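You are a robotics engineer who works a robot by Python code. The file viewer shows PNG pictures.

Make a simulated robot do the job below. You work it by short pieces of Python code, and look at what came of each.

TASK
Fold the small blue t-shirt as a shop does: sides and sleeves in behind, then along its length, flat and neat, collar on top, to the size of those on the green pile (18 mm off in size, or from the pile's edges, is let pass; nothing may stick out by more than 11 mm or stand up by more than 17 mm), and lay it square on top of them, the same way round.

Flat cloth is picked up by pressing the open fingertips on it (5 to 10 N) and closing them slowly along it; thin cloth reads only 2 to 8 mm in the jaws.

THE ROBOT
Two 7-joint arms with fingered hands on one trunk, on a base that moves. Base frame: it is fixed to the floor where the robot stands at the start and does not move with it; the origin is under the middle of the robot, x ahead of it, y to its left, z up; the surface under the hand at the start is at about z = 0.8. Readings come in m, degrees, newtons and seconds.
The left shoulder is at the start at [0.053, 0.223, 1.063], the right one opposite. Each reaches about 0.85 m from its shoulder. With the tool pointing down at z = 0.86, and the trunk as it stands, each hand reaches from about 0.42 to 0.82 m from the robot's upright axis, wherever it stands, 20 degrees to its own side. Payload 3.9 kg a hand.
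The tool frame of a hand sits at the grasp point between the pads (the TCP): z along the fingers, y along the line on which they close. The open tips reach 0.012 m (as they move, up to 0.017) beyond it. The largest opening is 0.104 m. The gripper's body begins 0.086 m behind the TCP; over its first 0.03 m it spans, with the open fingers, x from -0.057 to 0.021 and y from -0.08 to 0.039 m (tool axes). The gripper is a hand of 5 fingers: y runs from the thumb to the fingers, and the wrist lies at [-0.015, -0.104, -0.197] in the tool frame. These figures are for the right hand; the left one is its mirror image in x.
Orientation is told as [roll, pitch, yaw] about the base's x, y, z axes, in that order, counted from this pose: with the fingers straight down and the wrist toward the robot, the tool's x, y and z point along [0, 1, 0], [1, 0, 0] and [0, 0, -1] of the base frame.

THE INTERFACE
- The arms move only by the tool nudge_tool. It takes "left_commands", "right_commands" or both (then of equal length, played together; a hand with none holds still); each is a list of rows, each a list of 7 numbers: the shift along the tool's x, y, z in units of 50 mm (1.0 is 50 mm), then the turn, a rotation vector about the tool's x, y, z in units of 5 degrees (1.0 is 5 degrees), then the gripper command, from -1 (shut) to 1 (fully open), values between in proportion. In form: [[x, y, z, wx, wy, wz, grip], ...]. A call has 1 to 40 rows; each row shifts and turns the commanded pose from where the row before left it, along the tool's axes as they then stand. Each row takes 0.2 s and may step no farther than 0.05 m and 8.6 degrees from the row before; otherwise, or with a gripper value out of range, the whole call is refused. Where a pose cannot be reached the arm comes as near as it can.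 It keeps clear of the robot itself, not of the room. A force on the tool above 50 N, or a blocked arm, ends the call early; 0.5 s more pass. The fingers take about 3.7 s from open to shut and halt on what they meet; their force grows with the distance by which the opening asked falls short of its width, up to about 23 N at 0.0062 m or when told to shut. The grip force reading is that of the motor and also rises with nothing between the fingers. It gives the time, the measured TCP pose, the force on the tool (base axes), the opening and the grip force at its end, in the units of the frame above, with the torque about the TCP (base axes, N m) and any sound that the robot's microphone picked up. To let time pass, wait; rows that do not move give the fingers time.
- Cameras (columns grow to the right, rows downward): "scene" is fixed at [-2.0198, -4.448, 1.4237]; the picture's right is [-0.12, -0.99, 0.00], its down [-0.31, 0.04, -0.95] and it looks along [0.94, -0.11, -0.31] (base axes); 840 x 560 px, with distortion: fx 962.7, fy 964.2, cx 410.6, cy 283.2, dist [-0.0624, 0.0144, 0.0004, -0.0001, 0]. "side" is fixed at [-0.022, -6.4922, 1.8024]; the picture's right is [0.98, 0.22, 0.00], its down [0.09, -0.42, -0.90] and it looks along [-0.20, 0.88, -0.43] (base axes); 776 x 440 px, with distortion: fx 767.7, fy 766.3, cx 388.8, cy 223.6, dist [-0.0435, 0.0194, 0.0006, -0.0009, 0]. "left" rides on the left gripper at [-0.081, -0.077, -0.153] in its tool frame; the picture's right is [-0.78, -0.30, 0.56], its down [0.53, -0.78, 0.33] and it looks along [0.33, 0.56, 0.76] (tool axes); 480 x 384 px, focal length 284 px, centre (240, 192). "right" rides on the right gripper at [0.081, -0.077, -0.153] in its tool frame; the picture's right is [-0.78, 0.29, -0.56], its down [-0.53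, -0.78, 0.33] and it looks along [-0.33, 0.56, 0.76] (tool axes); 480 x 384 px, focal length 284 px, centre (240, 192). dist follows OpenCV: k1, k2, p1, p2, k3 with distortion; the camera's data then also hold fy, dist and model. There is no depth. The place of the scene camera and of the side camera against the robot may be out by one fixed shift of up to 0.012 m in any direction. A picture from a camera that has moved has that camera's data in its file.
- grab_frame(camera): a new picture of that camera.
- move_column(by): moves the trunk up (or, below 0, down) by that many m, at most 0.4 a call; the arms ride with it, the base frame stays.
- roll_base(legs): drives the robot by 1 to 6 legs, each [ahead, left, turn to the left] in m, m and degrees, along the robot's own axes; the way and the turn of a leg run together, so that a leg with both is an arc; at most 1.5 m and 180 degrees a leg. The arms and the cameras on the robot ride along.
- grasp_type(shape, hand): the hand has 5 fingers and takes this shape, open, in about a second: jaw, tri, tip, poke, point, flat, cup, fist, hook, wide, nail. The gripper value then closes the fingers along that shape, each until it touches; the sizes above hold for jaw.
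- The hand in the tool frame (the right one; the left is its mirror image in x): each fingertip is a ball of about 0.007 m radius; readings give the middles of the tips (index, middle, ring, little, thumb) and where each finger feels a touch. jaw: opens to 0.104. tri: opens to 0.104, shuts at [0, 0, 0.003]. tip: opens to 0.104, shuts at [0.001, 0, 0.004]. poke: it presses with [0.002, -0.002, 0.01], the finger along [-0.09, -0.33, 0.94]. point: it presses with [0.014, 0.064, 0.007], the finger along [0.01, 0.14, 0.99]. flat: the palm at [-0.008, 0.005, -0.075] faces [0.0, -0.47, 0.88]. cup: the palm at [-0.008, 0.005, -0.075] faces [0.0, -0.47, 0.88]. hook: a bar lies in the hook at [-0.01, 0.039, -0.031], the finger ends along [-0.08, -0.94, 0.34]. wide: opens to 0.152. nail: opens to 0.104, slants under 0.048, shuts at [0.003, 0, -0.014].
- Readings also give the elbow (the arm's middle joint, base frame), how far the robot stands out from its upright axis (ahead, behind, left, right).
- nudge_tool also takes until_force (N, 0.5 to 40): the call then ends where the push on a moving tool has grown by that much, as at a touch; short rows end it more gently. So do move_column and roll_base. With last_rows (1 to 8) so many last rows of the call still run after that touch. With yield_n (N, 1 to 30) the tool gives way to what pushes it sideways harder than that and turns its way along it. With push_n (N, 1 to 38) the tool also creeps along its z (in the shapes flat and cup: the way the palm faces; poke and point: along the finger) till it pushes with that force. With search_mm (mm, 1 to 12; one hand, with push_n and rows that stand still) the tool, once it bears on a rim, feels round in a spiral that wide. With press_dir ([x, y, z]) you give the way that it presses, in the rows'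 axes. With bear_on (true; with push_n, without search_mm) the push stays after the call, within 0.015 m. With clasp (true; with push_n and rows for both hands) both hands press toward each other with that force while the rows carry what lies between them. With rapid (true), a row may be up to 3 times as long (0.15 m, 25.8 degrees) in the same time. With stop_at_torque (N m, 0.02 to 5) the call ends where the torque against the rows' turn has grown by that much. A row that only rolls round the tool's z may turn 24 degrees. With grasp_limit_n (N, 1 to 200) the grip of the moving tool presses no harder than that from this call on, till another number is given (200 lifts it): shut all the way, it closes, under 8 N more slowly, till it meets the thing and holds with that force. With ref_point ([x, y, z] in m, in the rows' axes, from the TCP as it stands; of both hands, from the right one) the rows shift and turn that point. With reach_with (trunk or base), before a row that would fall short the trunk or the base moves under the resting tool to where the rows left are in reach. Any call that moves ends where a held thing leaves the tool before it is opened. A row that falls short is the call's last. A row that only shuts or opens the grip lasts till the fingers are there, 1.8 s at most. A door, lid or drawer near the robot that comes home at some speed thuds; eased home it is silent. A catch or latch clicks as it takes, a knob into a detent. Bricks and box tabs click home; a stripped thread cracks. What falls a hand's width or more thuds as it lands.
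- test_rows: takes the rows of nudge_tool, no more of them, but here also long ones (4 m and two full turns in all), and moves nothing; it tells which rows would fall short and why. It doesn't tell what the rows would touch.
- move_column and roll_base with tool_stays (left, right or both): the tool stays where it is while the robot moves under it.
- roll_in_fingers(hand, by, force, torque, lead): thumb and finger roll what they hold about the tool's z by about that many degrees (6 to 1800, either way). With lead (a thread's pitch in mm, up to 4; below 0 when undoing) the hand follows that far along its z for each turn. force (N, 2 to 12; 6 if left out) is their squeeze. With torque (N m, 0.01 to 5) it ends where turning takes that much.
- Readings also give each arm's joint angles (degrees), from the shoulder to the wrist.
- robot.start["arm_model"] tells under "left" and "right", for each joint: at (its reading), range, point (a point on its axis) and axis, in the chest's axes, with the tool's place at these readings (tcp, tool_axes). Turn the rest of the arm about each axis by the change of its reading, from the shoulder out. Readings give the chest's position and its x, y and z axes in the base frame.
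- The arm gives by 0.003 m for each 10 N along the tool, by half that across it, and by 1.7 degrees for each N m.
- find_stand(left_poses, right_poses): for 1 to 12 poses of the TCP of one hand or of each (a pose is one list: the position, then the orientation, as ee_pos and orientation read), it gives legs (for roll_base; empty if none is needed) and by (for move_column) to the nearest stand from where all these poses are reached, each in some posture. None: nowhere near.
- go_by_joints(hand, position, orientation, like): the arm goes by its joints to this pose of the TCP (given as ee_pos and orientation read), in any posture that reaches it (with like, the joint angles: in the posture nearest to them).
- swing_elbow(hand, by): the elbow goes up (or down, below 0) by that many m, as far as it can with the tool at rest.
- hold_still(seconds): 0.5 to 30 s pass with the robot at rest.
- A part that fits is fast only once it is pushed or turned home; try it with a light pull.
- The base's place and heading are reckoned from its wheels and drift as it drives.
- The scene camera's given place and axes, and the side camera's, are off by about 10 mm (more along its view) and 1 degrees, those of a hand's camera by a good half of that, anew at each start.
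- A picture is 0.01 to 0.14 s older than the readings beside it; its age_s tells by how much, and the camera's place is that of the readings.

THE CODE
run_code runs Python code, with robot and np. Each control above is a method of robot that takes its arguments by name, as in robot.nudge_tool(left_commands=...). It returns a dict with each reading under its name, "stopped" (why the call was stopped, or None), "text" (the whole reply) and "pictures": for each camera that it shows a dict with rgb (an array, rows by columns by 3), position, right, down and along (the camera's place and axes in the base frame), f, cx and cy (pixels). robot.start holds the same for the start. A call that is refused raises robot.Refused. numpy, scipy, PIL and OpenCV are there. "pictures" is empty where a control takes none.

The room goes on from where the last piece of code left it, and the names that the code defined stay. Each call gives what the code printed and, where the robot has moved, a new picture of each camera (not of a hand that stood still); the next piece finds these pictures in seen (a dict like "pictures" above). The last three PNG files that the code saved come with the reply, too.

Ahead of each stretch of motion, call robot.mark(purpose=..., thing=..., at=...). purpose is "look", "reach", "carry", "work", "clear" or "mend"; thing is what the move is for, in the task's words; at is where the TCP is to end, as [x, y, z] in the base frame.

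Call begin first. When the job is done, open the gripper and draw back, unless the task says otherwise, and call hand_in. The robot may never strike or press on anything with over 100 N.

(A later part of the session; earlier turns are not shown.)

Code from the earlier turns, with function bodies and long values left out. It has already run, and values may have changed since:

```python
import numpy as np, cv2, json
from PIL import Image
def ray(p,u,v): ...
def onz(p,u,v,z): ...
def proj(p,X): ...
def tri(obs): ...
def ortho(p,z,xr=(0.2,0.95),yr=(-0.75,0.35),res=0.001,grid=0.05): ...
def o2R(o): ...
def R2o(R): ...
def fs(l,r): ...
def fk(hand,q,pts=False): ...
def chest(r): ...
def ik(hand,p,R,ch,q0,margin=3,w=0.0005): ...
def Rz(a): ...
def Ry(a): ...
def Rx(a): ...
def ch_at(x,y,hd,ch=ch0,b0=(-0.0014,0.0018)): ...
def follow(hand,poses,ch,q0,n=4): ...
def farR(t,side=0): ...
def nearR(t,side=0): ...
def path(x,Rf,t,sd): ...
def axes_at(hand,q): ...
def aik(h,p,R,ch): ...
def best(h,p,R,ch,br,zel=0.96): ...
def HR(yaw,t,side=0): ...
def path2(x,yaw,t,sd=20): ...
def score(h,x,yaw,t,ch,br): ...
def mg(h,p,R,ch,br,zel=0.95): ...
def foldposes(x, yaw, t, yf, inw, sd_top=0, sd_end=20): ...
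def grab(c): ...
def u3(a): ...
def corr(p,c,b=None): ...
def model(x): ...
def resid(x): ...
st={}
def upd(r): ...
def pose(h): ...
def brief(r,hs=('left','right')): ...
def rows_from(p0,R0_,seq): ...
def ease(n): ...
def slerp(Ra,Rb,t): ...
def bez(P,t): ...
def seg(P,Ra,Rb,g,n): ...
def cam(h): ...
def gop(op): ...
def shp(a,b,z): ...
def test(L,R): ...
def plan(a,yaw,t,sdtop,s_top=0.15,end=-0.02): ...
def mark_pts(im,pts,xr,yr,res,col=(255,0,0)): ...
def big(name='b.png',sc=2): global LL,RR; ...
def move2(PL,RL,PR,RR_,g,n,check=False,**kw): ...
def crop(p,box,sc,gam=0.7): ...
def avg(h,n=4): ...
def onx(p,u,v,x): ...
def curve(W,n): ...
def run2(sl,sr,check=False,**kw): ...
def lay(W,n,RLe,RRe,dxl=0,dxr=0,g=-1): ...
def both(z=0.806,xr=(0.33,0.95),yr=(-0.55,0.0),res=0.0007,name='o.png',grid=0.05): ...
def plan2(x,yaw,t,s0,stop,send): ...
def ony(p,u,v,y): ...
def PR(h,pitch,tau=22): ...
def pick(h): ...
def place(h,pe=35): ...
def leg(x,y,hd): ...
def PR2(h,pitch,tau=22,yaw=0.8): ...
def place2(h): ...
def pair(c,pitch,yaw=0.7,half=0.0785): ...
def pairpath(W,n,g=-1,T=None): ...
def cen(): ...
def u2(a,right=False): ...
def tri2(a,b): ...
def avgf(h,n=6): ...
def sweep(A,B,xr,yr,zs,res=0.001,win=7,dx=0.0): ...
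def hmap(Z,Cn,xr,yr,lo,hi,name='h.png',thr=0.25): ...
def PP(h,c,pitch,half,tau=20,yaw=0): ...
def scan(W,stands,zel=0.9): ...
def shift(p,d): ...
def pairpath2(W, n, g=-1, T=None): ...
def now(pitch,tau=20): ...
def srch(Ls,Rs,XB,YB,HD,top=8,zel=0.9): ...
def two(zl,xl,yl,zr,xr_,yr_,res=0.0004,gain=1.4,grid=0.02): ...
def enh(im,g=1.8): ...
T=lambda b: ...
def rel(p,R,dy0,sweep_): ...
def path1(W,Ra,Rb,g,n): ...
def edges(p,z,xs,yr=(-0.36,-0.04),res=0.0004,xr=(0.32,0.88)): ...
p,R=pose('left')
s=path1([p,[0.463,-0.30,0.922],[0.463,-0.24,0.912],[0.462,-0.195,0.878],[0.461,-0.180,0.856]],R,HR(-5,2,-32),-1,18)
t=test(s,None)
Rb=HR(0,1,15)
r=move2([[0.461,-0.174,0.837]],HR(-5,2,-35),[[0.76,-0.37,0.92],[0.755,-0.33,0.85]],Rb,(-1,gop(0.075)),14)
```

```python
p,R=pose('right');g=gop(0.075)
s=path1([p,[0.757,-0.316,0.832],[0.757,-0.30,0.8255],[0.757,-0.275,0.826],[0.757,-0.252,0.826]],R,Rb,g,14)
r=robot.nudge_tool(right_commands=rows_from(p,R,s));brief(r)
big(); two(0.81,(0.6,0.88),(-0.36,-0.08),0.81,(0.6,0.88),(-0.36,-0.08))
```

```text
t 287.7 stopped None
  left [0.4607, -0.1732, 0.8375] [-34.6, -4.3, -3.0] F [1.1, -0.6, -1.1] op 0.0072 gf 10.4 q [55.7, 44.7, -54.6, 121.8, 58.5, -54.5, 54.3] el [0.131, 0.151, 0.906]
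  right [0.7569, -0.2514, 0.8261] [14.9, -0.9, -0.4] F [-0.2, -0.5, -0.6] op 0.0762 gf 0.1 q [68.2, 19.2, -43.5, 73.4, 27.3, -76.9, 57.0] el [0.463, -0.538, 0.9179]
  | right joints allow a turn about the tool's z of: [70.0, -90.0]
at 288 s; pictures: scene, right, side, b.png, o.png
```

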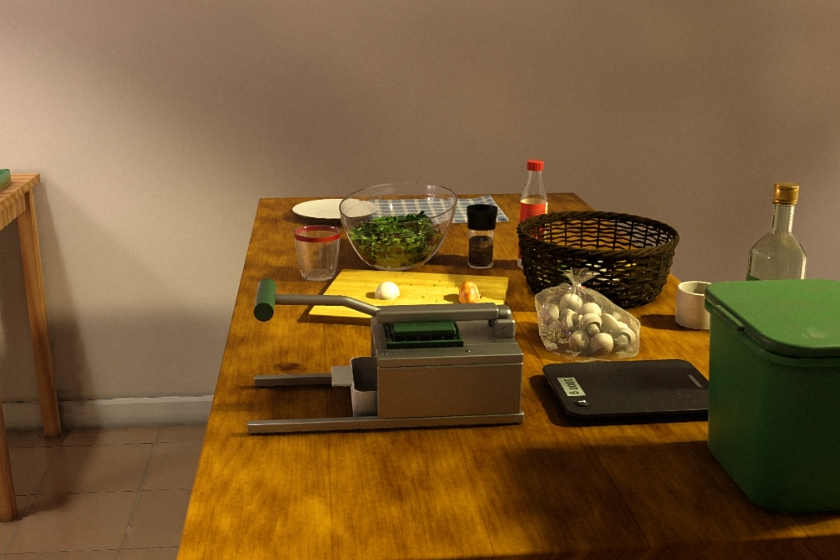

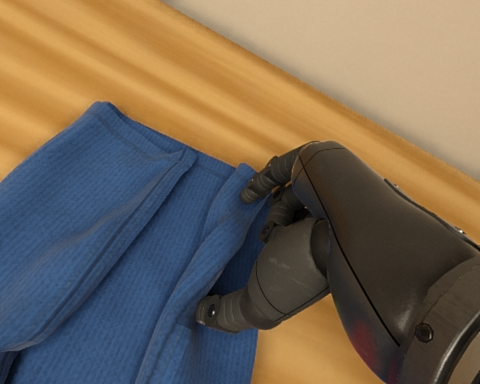

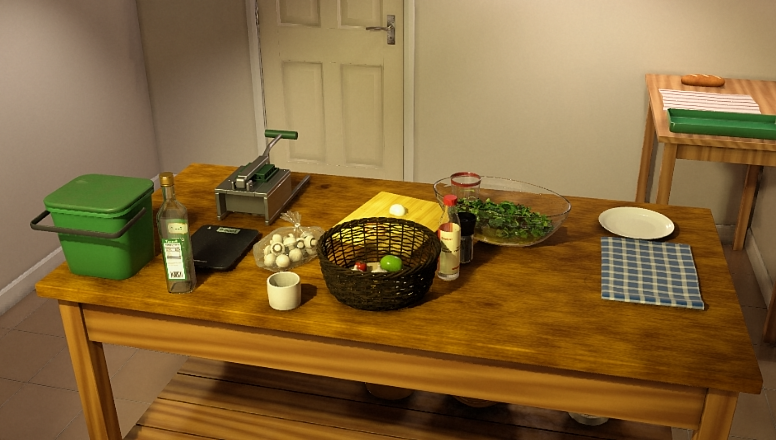

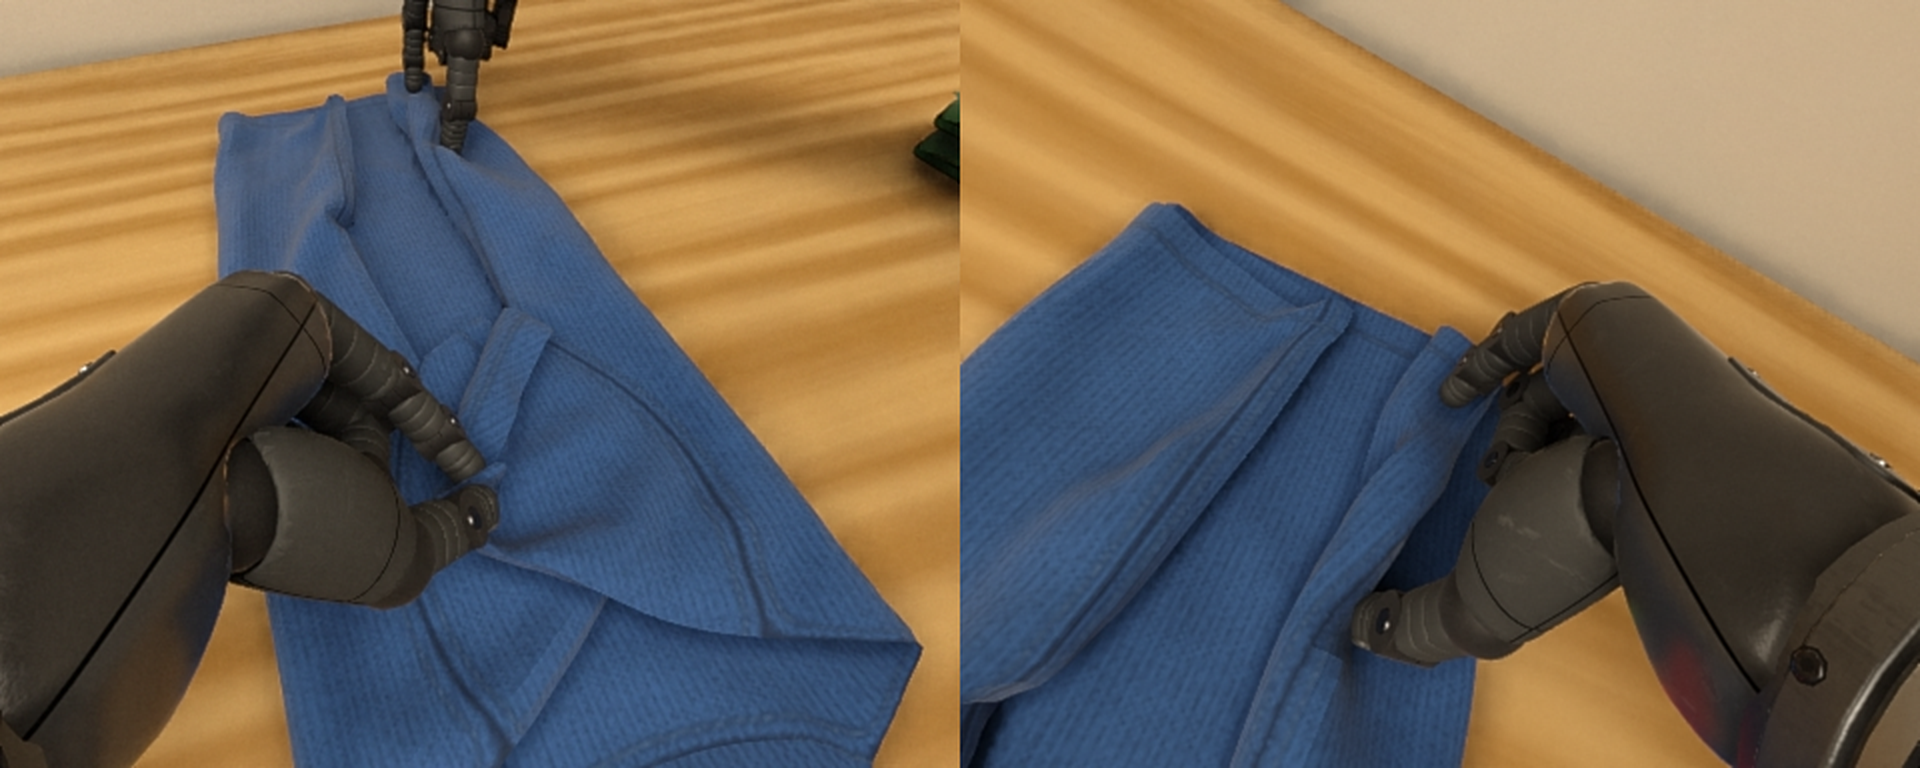

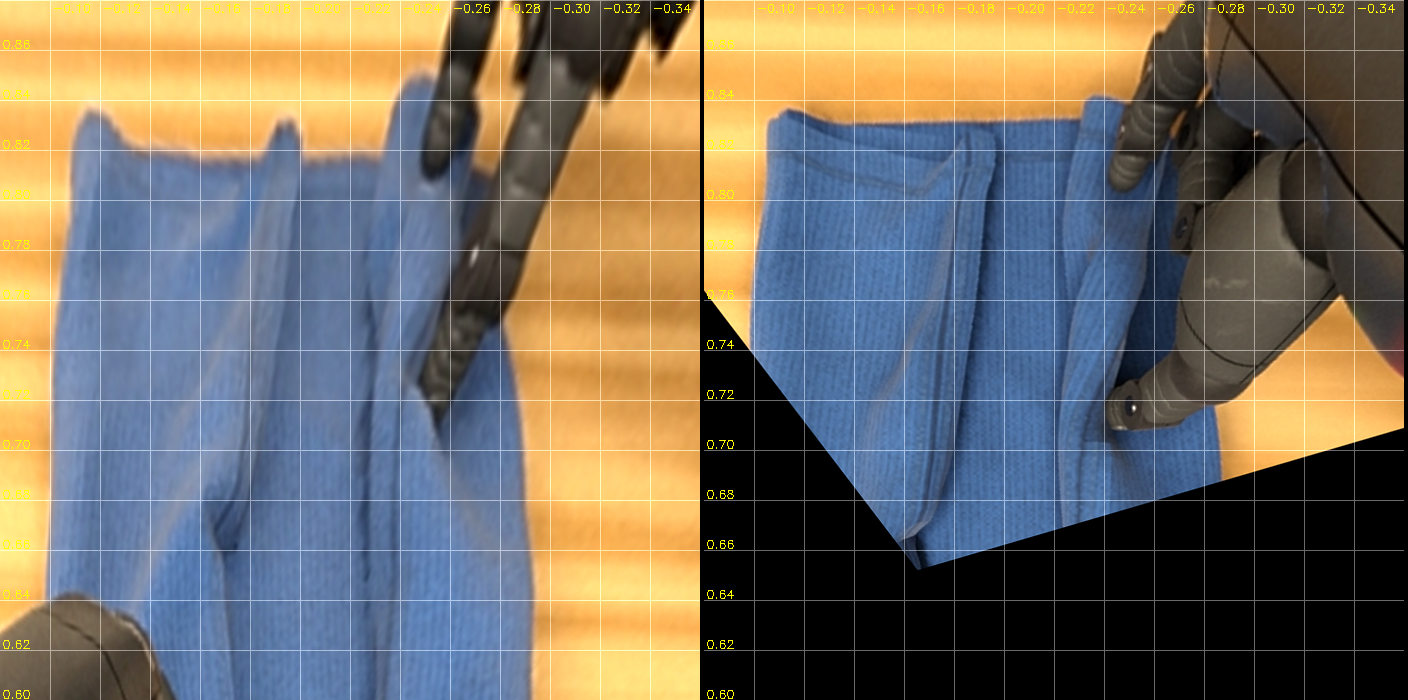

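```python
p,R=pose('right')
s=path1([p,[0.758,-0.235,0.8245],[0.759,-0.215,0.824],[0.759,-0.203,0.826],[0.758,-0.198,0.84],[0.75,-0.23,0.885]],R,HR(0,1,18),g,16)
r=robot.nudge_tool(right_commands=rows_from(p,R,s));brief(r)
big(); two(0.81,(0.6,0.88),(-0.36,-0.08),0.81,(0.6,0.88),(-0.36,-0.08))
```

```text
t 291.6 stopped None
  left [0.4603, -0.1732, 0.8373] [-34.6, -4.3, -2.9] F [1.2, -0.5, -1.1] op 0.0072 gf 10.0 q [55.7, 44.7, -54.6, 121.9, 58.5, -54.6, 54.4] el [0.131, 0.151, 0.906]
  right [0.7499, -0.2305, 0.8848] [18.1, -1.1, -0.3] F [0.0, -0.5, -0.5] op 0.0762 gf 0.1 q [72.9, 17.5, -41.8, 75.1, 29.4, -81.5, 58.3] el [0.473, -0.526, 0.94]
  | right joints allow a turn about the tool's z of: [70.0, -100.0]
at 292 s; pictures: scene, right, side, b.png, o.png
```

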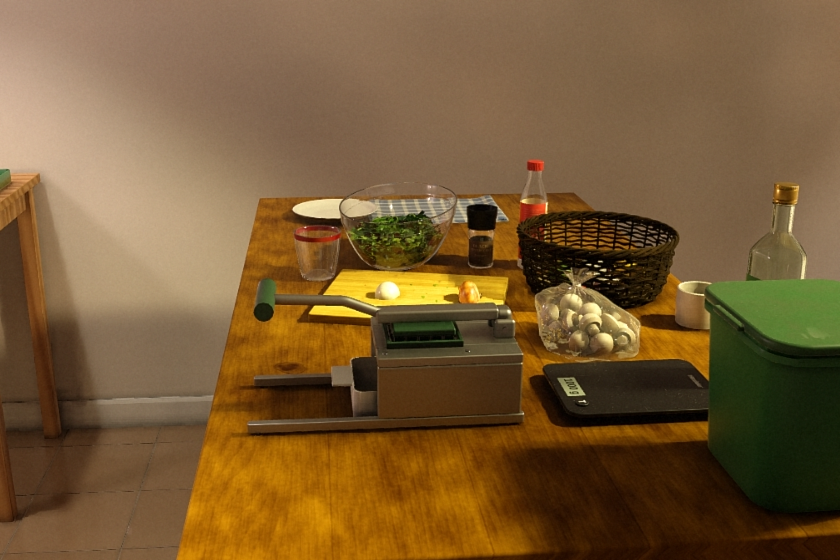

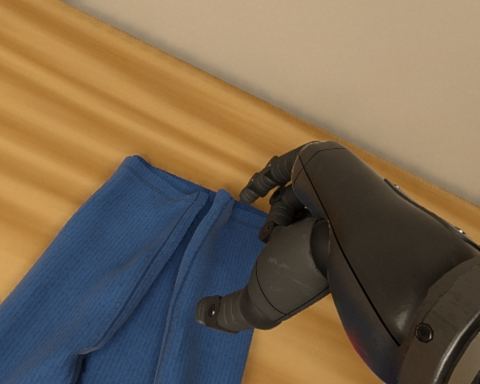

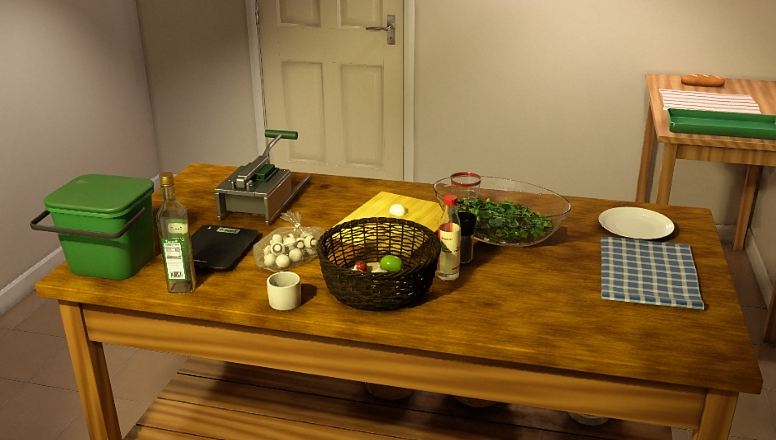

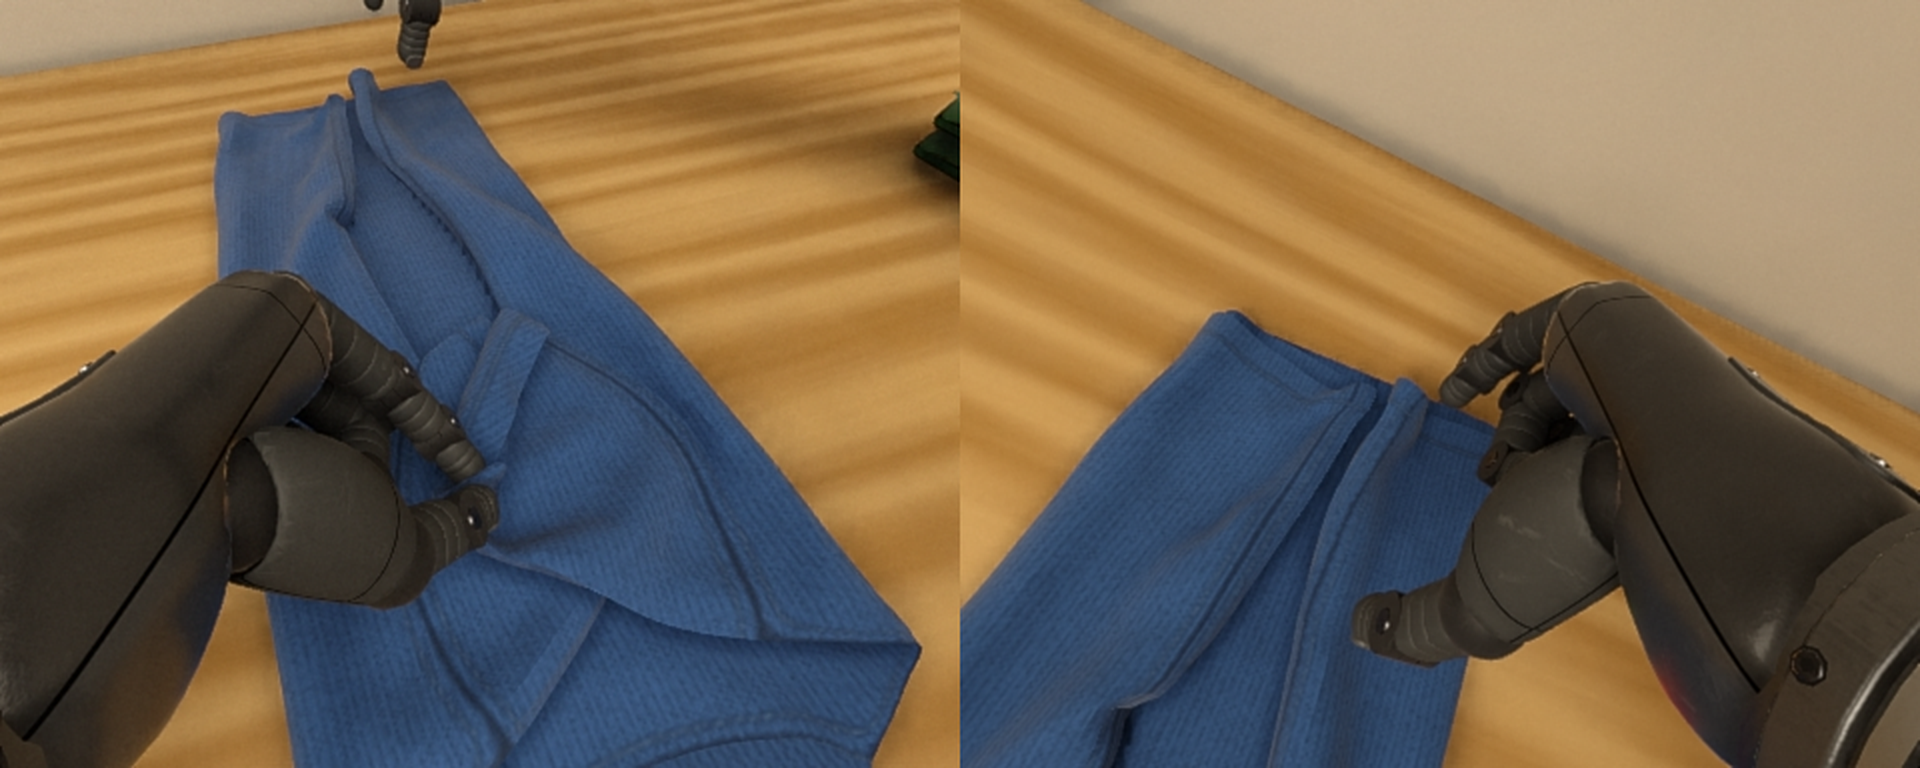

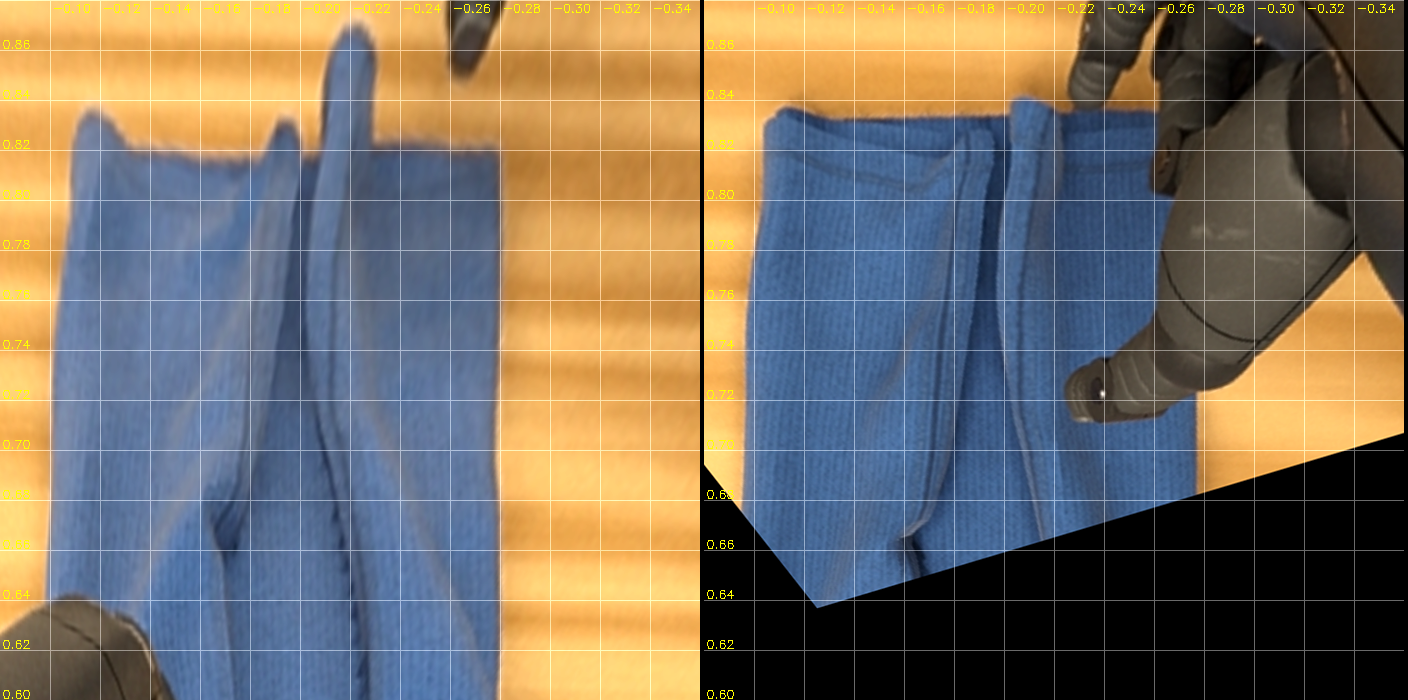

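```python
robot.mark(purpose='clear',thing='right sleeve of the blue t-shirt',at=[0.47,-0.13,0.90])
p,R=pose('left');g=gop(0.04)
s=[(p+[0,0.001*k,-0.001*k],R,g) for k in range(1,6)]
s+=path1([s[-1][0],[0.461,-0.15,0.845],[0.47,-0.115,0.90]],R,HR(-3,2,-28),g,8)
r=robot.nudge_tool(left_commands=rows_from(p,R,s));brief(r)
LA=avg('left',4)
for e in edges(LA,0.81,np.arange(0.38,0.84,0.03).round(2)): print([float(v) for v in e])
Image.fromarray(enh(ortho(LA,0.812,(0.32,0.88),(-0.36,-0.02),0.0005,0.02),1.4)).save('o.png');big()
```

```text
t 295.5 stopped None
  left [0.4705, -0.1159, 0.8994] [-28.2, -3.7, -1.7] F [1.2, -0.4, -0.9] op 0.0412 gf 0.1 q [66.9, 49.1, -51.7, 120.2, 69.0, -63.5, 50.6] el [0.136, 0.172, 0.956]
  right [0.75, -0.2305, 0.8848] [18.0, -1.2, -0.3] F [0.0, -0.6, -0.7] op 0.0762 gf 0.0 q [72.8, 17.5, -41.8, 75.0, 29.3, -81.5, 58.3] el [0.473, -0.526, 0.94]
  | left joints allow a turn about the tool's z of: [200.0, -170.0]
[0.38, -0.1688, -0.2688, 0.1]
[0.41, -0.104, -0.2892, 0.1852]
[0.44, -0.1028, -0.2896, 0.1868]
[0.47, -0.1292, -0.2892, 0.16]
[0.5, -0.1016, -0.2884, 0.1868]
[0.53, -0.1004, -0.2872, 0.1868]
[0.56, -0.0984, -0.2828, 0.1844]
[0.59, -0.1256, -0.2772, 0.1516]
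[0.62, -0.1136, -0.2784, 0.1648]
[0.65, -0.1048, -0.278, 0.1732]
[0.68, -0.0996, -0.2776, 0.178]
[0.71, -0.1, -0.276, 0.176]
[0.74, -0.1008, -0.2772, 0.1764]
[0.77, -0.1052, -0.2784, 0.1732]
[0.8, -0.1088, -0.2784, 0.1696]
[0.83, -0.1144, -0.2264, 0.112]
at 295 s; pictures: scene, left, side, o.png, b.png
```

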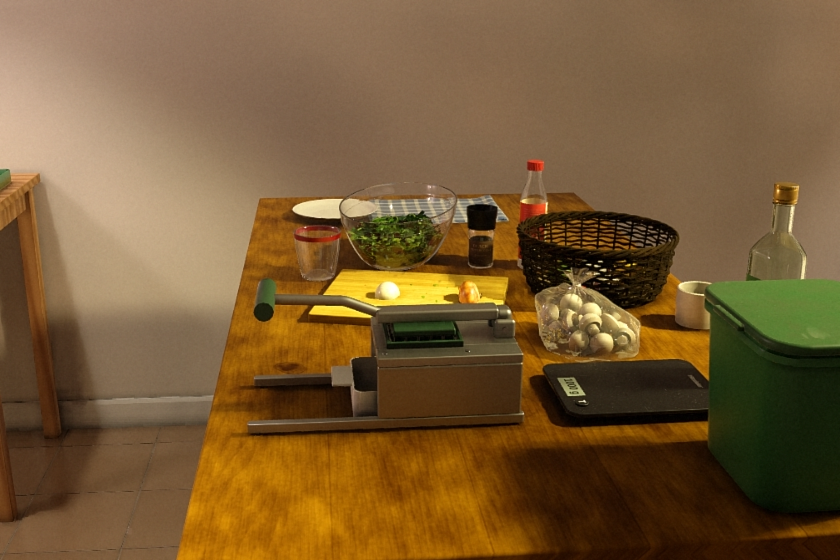

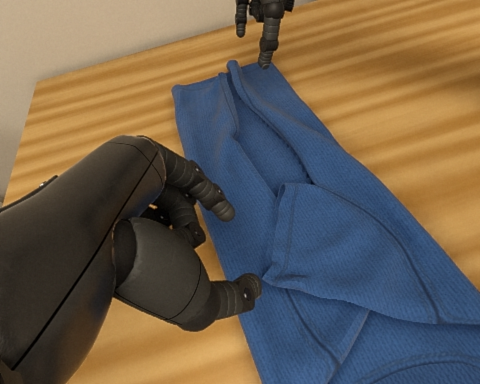

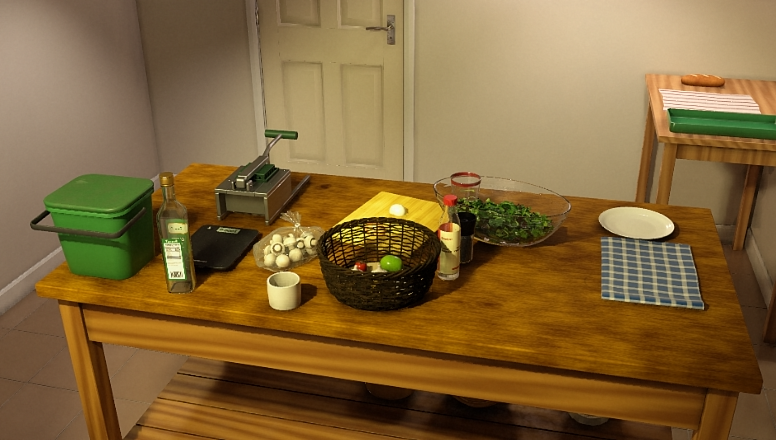

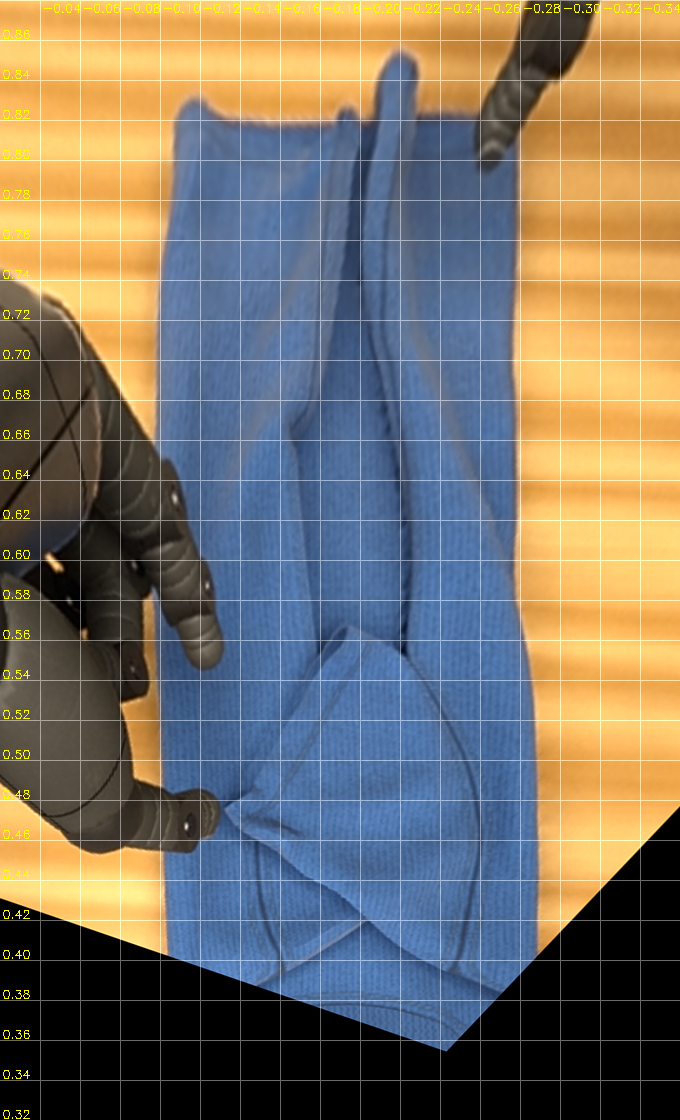

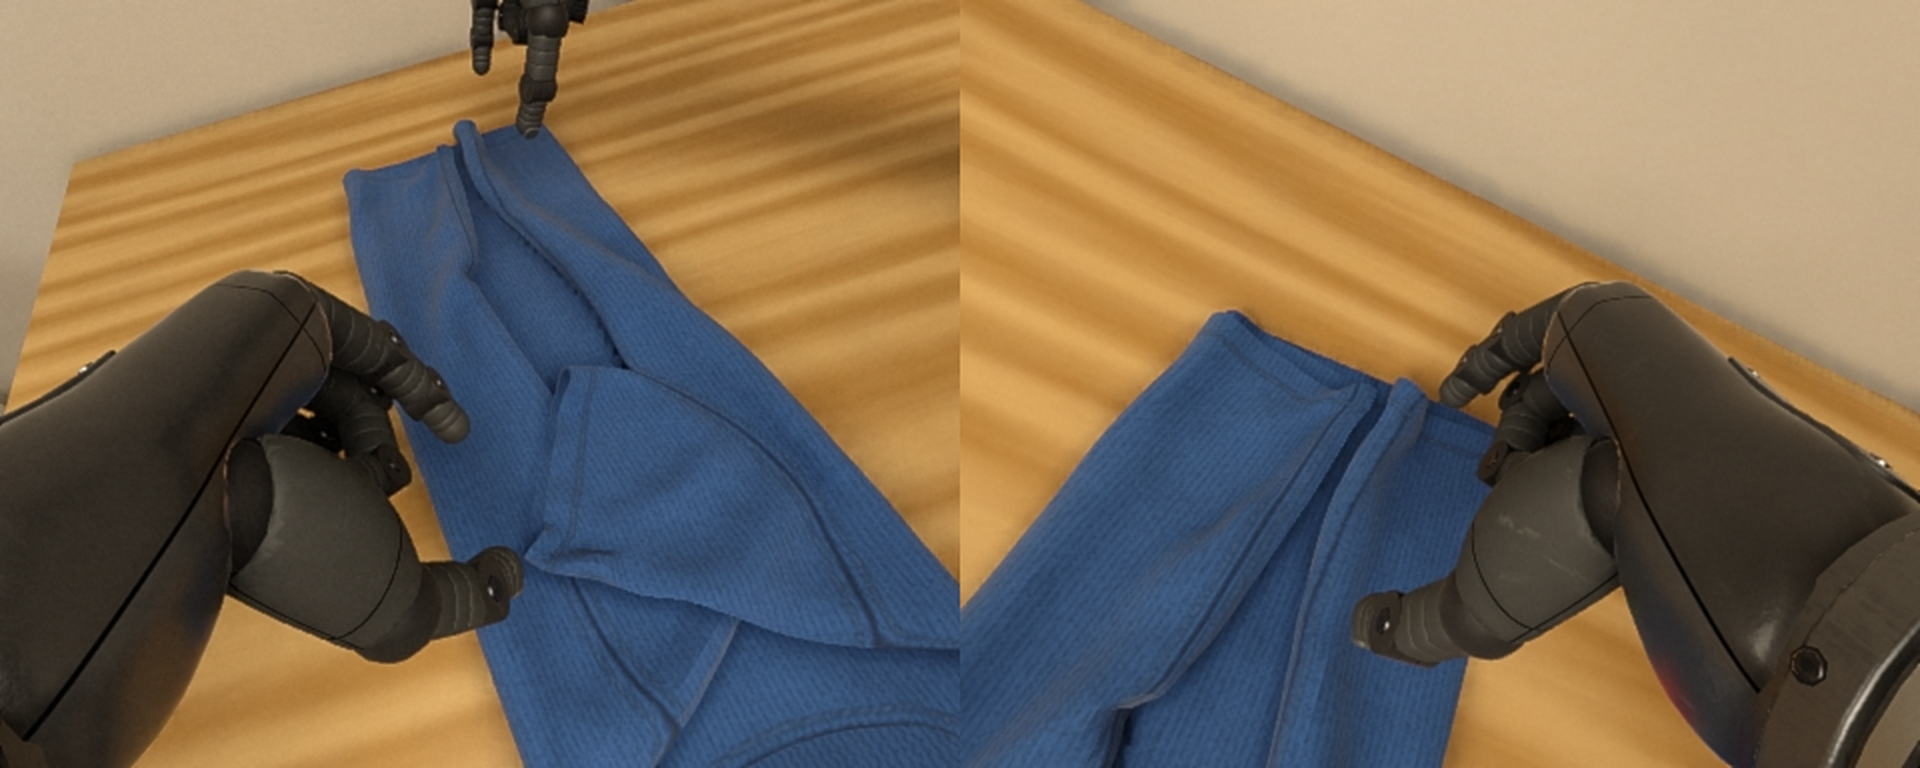

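```python
def scan2(W,stands,zel=0.86):
    for xb,yb in stands:
        c2=ch_at(xb,yb,0)
        print(xb,yb,[mg('right',*PP('right',w[:3],w[3],w[4],w[5]),c2,-1,zel) for w in W])
y0=-0.193
print('hem');scan2([[0.81,y0,0.813,0,0.055,32],[0.81,y0,0.86,0,0.055,32],[0.77,y0,0.93,12,0.055,32],[0.70,y0,0.995,25,0.055,32]],[(0.03,y0),(0.05,y0),(0.07,y0)])
print('lay');scan2([[0.48,y0,0.995,25,0.055,32],[0.41,y0,0.93,32,0.055,32],[0.365,y0,0.84,40,0.055,32],[0.33,y0,0.835,30,0.055,32],[0.44,y0,0.815,0,0.06,30],[0.34,y0,0.815,0,0.06,30]],[(-0.17,y0),(-0.2,y0),(-0.25,y0)])
print('tab');scan2([[0.24,y0,0.81,65,0.072,26],[0.293,y0,0.81,65,0.072,26],[0.293,y0,0.81,55,0.072,26],[0.35,y0,0.95,40,0.072,26],[0.45,y0,1.08,15,0.072,26]],[(-0.25,y0),(-0.3,y0),(-0.35,y0),(-0.4,y0)],0.78)
y1=-0.61
print('pile');scan2([[0.40,y1,1.09,10,0.072,26],[0.44,y1,1.04,0,0.072,26],[0.50,y1,0.98,-15,0.072,26],[0.56,y1,0.92,-30,0.072,26],[0.60,y1,0.87,-43,0.072,26],[0.60,y1,0.87,-55,0.072,26],[0.65,y1,0.90,-40,0.072,26]],[(-0.15,y1),(-0.1,y1),(-0.05,y1),(0.0,y1),(0.04,y1)])
```

```text
hem
0.03 -0.193 [13, 22, 48, 49]
0.05 -0.193 [35, 37, 51, 44]
0.07 -0.193 [41, 42, 54, 39]
lay
-0.17 -0.193 [44, 26, 23, 16, 50, 27]
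-0.2 -0.193 [52, 32, 29, 22, 57, 33]
-0.25 -0.193 [54, 44, 39, 32, 50, 45]
tab
-0.25 -0.193 [27, 36, 30, 26, 52]
-0.3 -0.193 [35, 45, 39, 38, 44]
-0.35 -0.193 [44, 35, 50, 50, 24]
-0.4 -0.193 [36, 23, 50, 54, -1]
pile
-0.15 -0.61 [37, 49, 48, -1, -1, -1, -1]
-0.1 -0.61 [26, 38, 51, 37, -1, -1, -1]
-0.05 -0.61 [17, 27, 48, 45, -1, -1, -1]
0.0 -0.61 [9, 17, 37, 47, 38, 17, 16]
0.04 -0.61 [3, 10, 28, 46, 41, 30, 38]
at 295 s; pictures: none, as the robot has not moved
```

```python
robot.mark(purpose='reach',thing='hem of the blue t-shirt',at=[0.808,y0+0.055,0.865])
r=robot.roll_base(legs=[leg(0.055,y0,0)]); brief(r); print(st['robot x, y, heading'])
pL,RL_=PP('left',[0.805,y0,0.868],0,0.057,32);pR,RR_=PP('right',[0.805,y0,0.868],0,0.057,32)
r=move2([[0.70,-0.115,0.93],pL],RL_,[[0.79,-0.28,0.90],pR],RR_,gop(0.036),14)
if r:
    big(); two(0.808,(0.66,0.88),(-0.33,-0.06),0.808,(0.66,0.88),(-0.33,-0.06))
```

```text
t 297.6 stopped None
  left [0.5274, -0.1086, 0.8996] [-28.2, -3.7, -20.2] F [0.6, -1.0, -1.0] op 0.0412 gf 0.2 q [66.8, 49.1, -51.7, 120.2, 69.0, -63.5, 50.6] el [0.302, 0.271, 0.956]
  right [0.7565, -0.3053, 0.8845] [18.0, -1.2, -18.7] F [-0.2, -0.7, -0.6] op 0.0762 gf 0.0 q [72.8, 17.5, -41.9, 75.0, 29.3, -81.4, 58.4] el [0.4, -0.498, 0.94]
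[0.0568, -0.193, 0.4]
t 301.8 stopped None
  left [0.8054, -0.1364, 0.8682] [-31.9, -0.1, -0.1] F [0.9, -0.7, -0.9] op 0.035 gf 0.0 q [82.5, 12.6, -54.0, 45.9, 65.4, -53.8, 32.9] el [0.418, 0.09, 0.986]
  right [0.8054, -0.25, 0.8677] [32.0, 0.2, 0.2] F [-0.4, -1.6, -1.5] op 0.0357 gf 0.1 q [76.5, 8.9, -34.1, 47.4, 50.1, -61.5, 28.2] el [0.416, -0.452, 0.958]
  | left joints allow a turn about the tool's z of: [30.0, -40.0]
  | right joints allow a turn about the tool's z of: [50.0, -40.0]
at 302 s; pictures: scene, right, left, side, b.png, o.png
```

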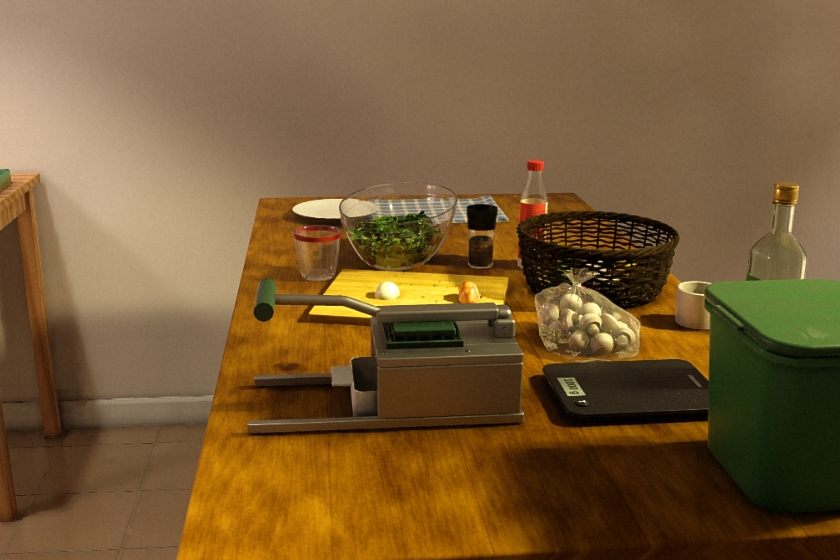

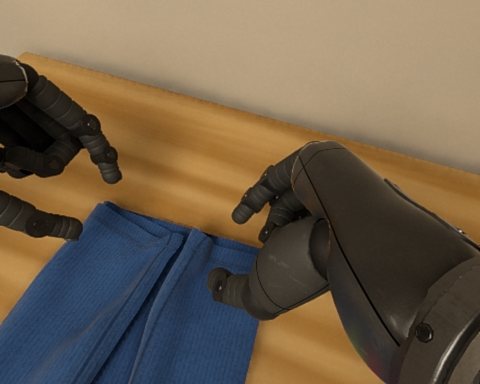

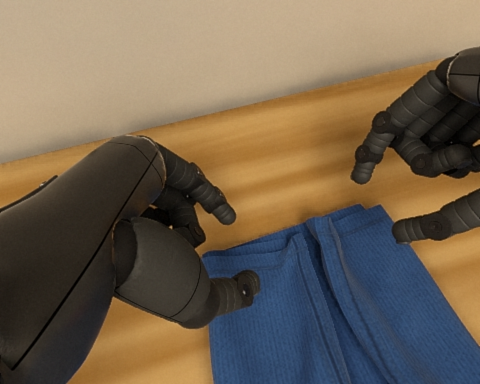

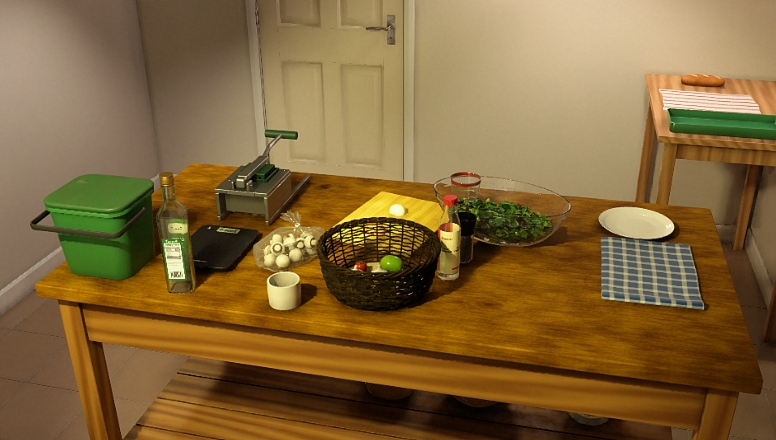

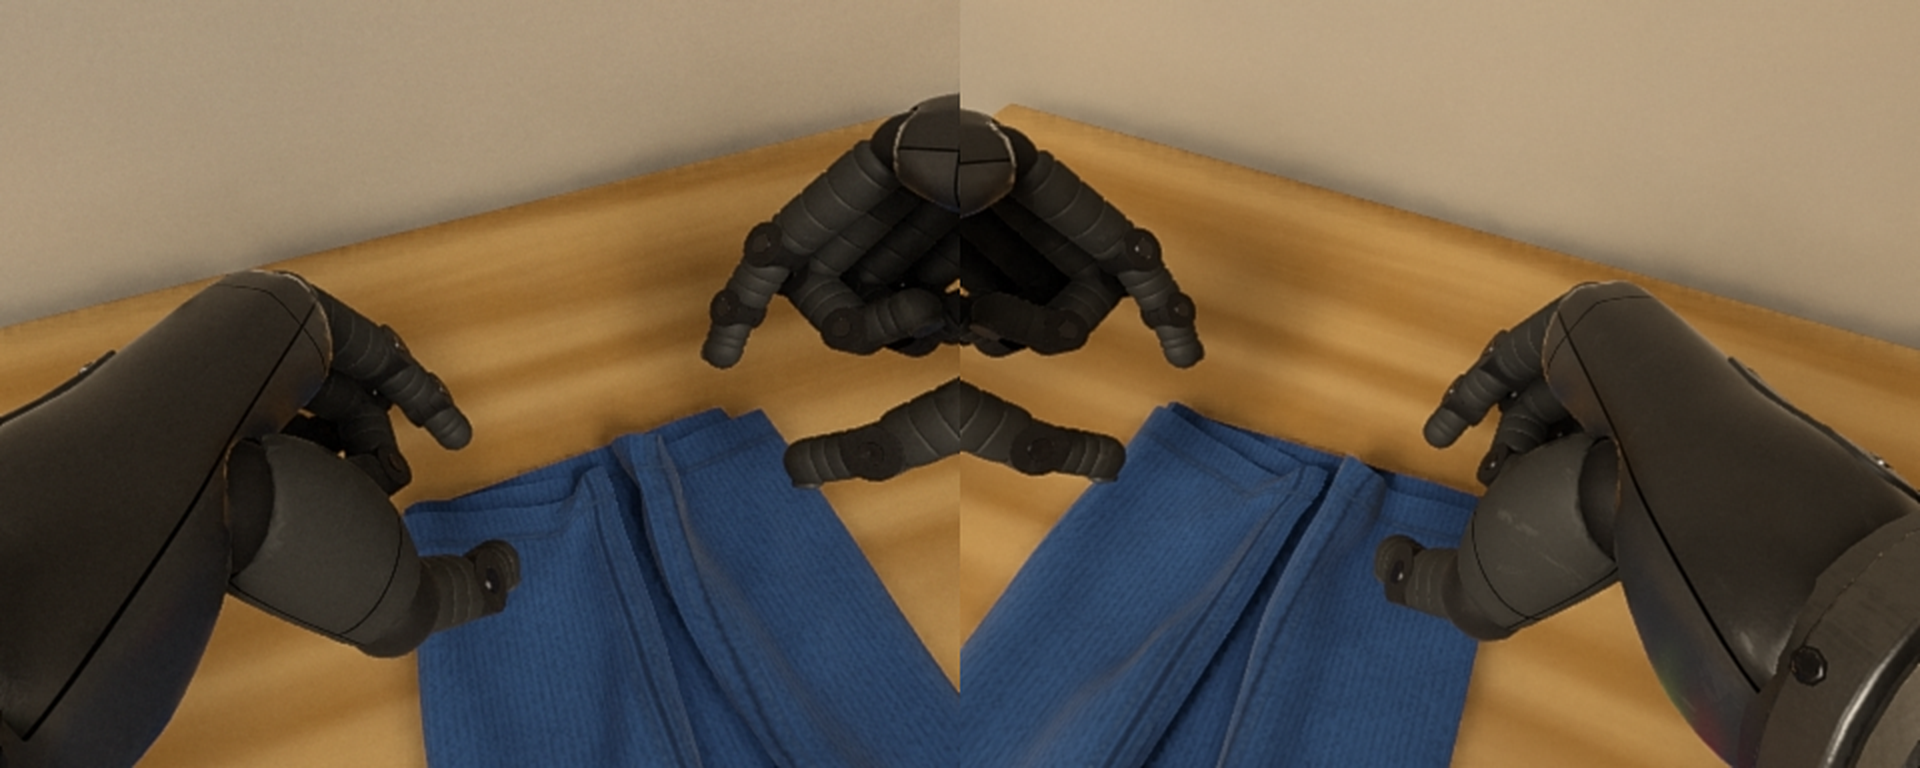

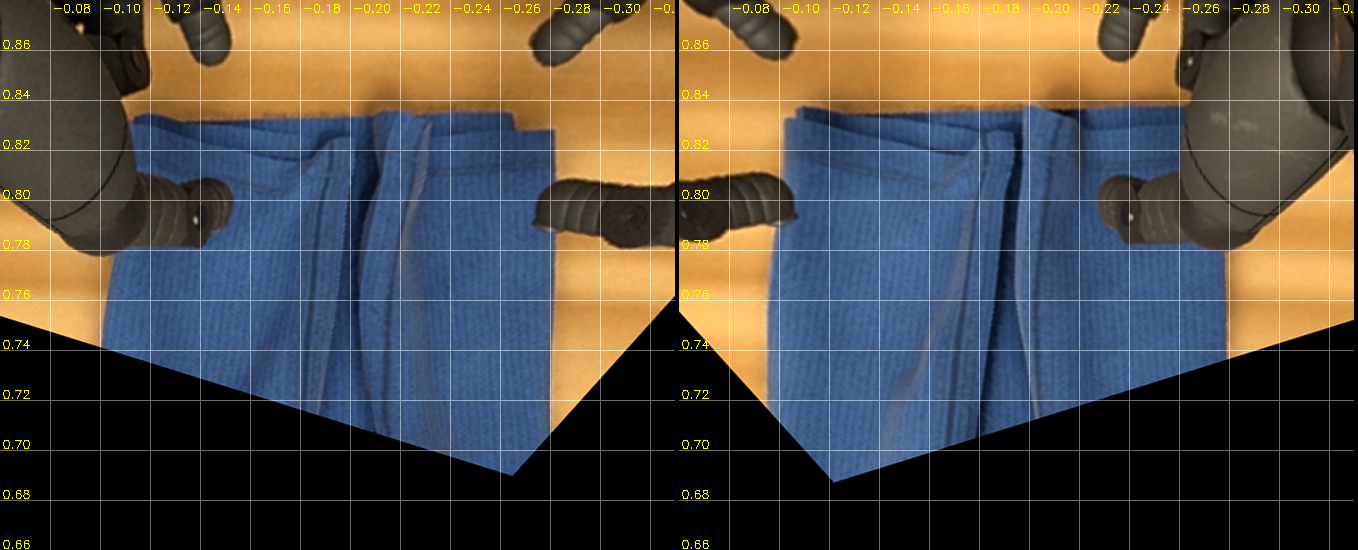

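```python
y0=-0.194
robot.mark(purpose='work',thing='hem of the blue t-shirt',at=[0.809,y0+0.056,0.812])
g0=gop(0.036)
pL,RL_=PP('left',[0.8095,y0,0.815],0,0.058,32);pR,RR_=PP('right',[0.8095,y0,0.815],0,0.058,32)
r=move2([pL+[0,0,0.03],pL],RL_,[pR+[0,0,0.03],pR],RR_,g0,7)
z=[[0,0,0,0,0,0,g0]]*4
r=robot.nudge_tool(left_commands=z,right_commands=z,push_n=7);brief(r)
z=[[0,0,0,0,0,0,float(g)] for g in np.linspace(g0,-1,9)[1:]]+[[0,0,0,0,0,0,-1]]*2
r=robot.nudge_tool(left_commands=z,right_commands=z,push_n=7);brief(r);big()
```

```text
t 303.7 stopped None
  left [0.809, -0.1358, 0.8152] [-32.0, -0.1, -0.1] F [1.1, -1.0, 0.0] op 0.0352 gf 0.1 q [78.7, 10.3, -53.1, 40.3, 65.7, -48.6, 27.6] el [0.414, 0.077, 0.966]
  right [0.8099, -0.2525, 0.8156] [32.0, -0.2, -0.3] F [-0.5, -1.4, -0.9] op 0.0359 gf 0.0 q [73.1, 7.7, -33.6, 42.9, 50.0, -55.1, 24.1] el [0.41, -0.445, 0.94]
  | left joints allow a turn about the tool's z of: [20.0, -40.0]
  | right joints allow a turn about the tool's z of: [40.0, -30.0]
t 305.3 stopped None
  left [0.81, -0.1378, 0.8139] [-32.0, 0.0, -0.2] F [0.8, 1.3, 5.6] op 0.0353 gf 0.2 q [79.0, 9.3, -52.8, 38.2, 66.2, -48.2, 26.3] el [0.415, 0.072, 0.967]
  right [0.8099, -0.2498, 0.8139] [32.0, -0.1, -0.3] F [-1.0, -2.8, 3.7] op 0.0372 gf 0.0 q [73.5, 7.1, -33.6, 41.4, 50.1, -54.6, 23.6] el [0.411, -0.441, 0.941]
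  | left joints allow a turn about the tool's z of: [20.0, -40.0]
  | right joints allow a turn about the tool's z of: [40.0, -30.0]
t 311.4 stopped None
  left [0.8091, -0.1426, 0.8107] [-32.4, -0.2, 0.2] F [-1.3, 0.6, 8.3] op 0.0087 gf 22.9 q [78.6, 8.8, -52.8, 38.0, 65.6, -47.4, 26.9] el [0.415, 0.069, 0.964]
  right [0.809, -0.2455, 0.8116] [32.2, -0.4, -0.2] F [-1.7, -2.4, 6.7] op 0.0067 gf 23.1 q [73.2, 6.6, -33.6, 41.1, 49.9, -53.8, 23.5] el [0.411, -0.439, 0.94]
  | left_touch: [[0.0042, 0.0088, 0.0094], -, -, -, -]
  | right_touch: [[-0.0041, 0.0087, 0.0117], -, -, -, -]
  | left joints allow a turn about the tool's z of: [20.0, -40.0]
  | right joints allow a turn about the tool's z of: [40.0, -20.0]
at 313 s; pictures: scene, right, left, side, b.png
```

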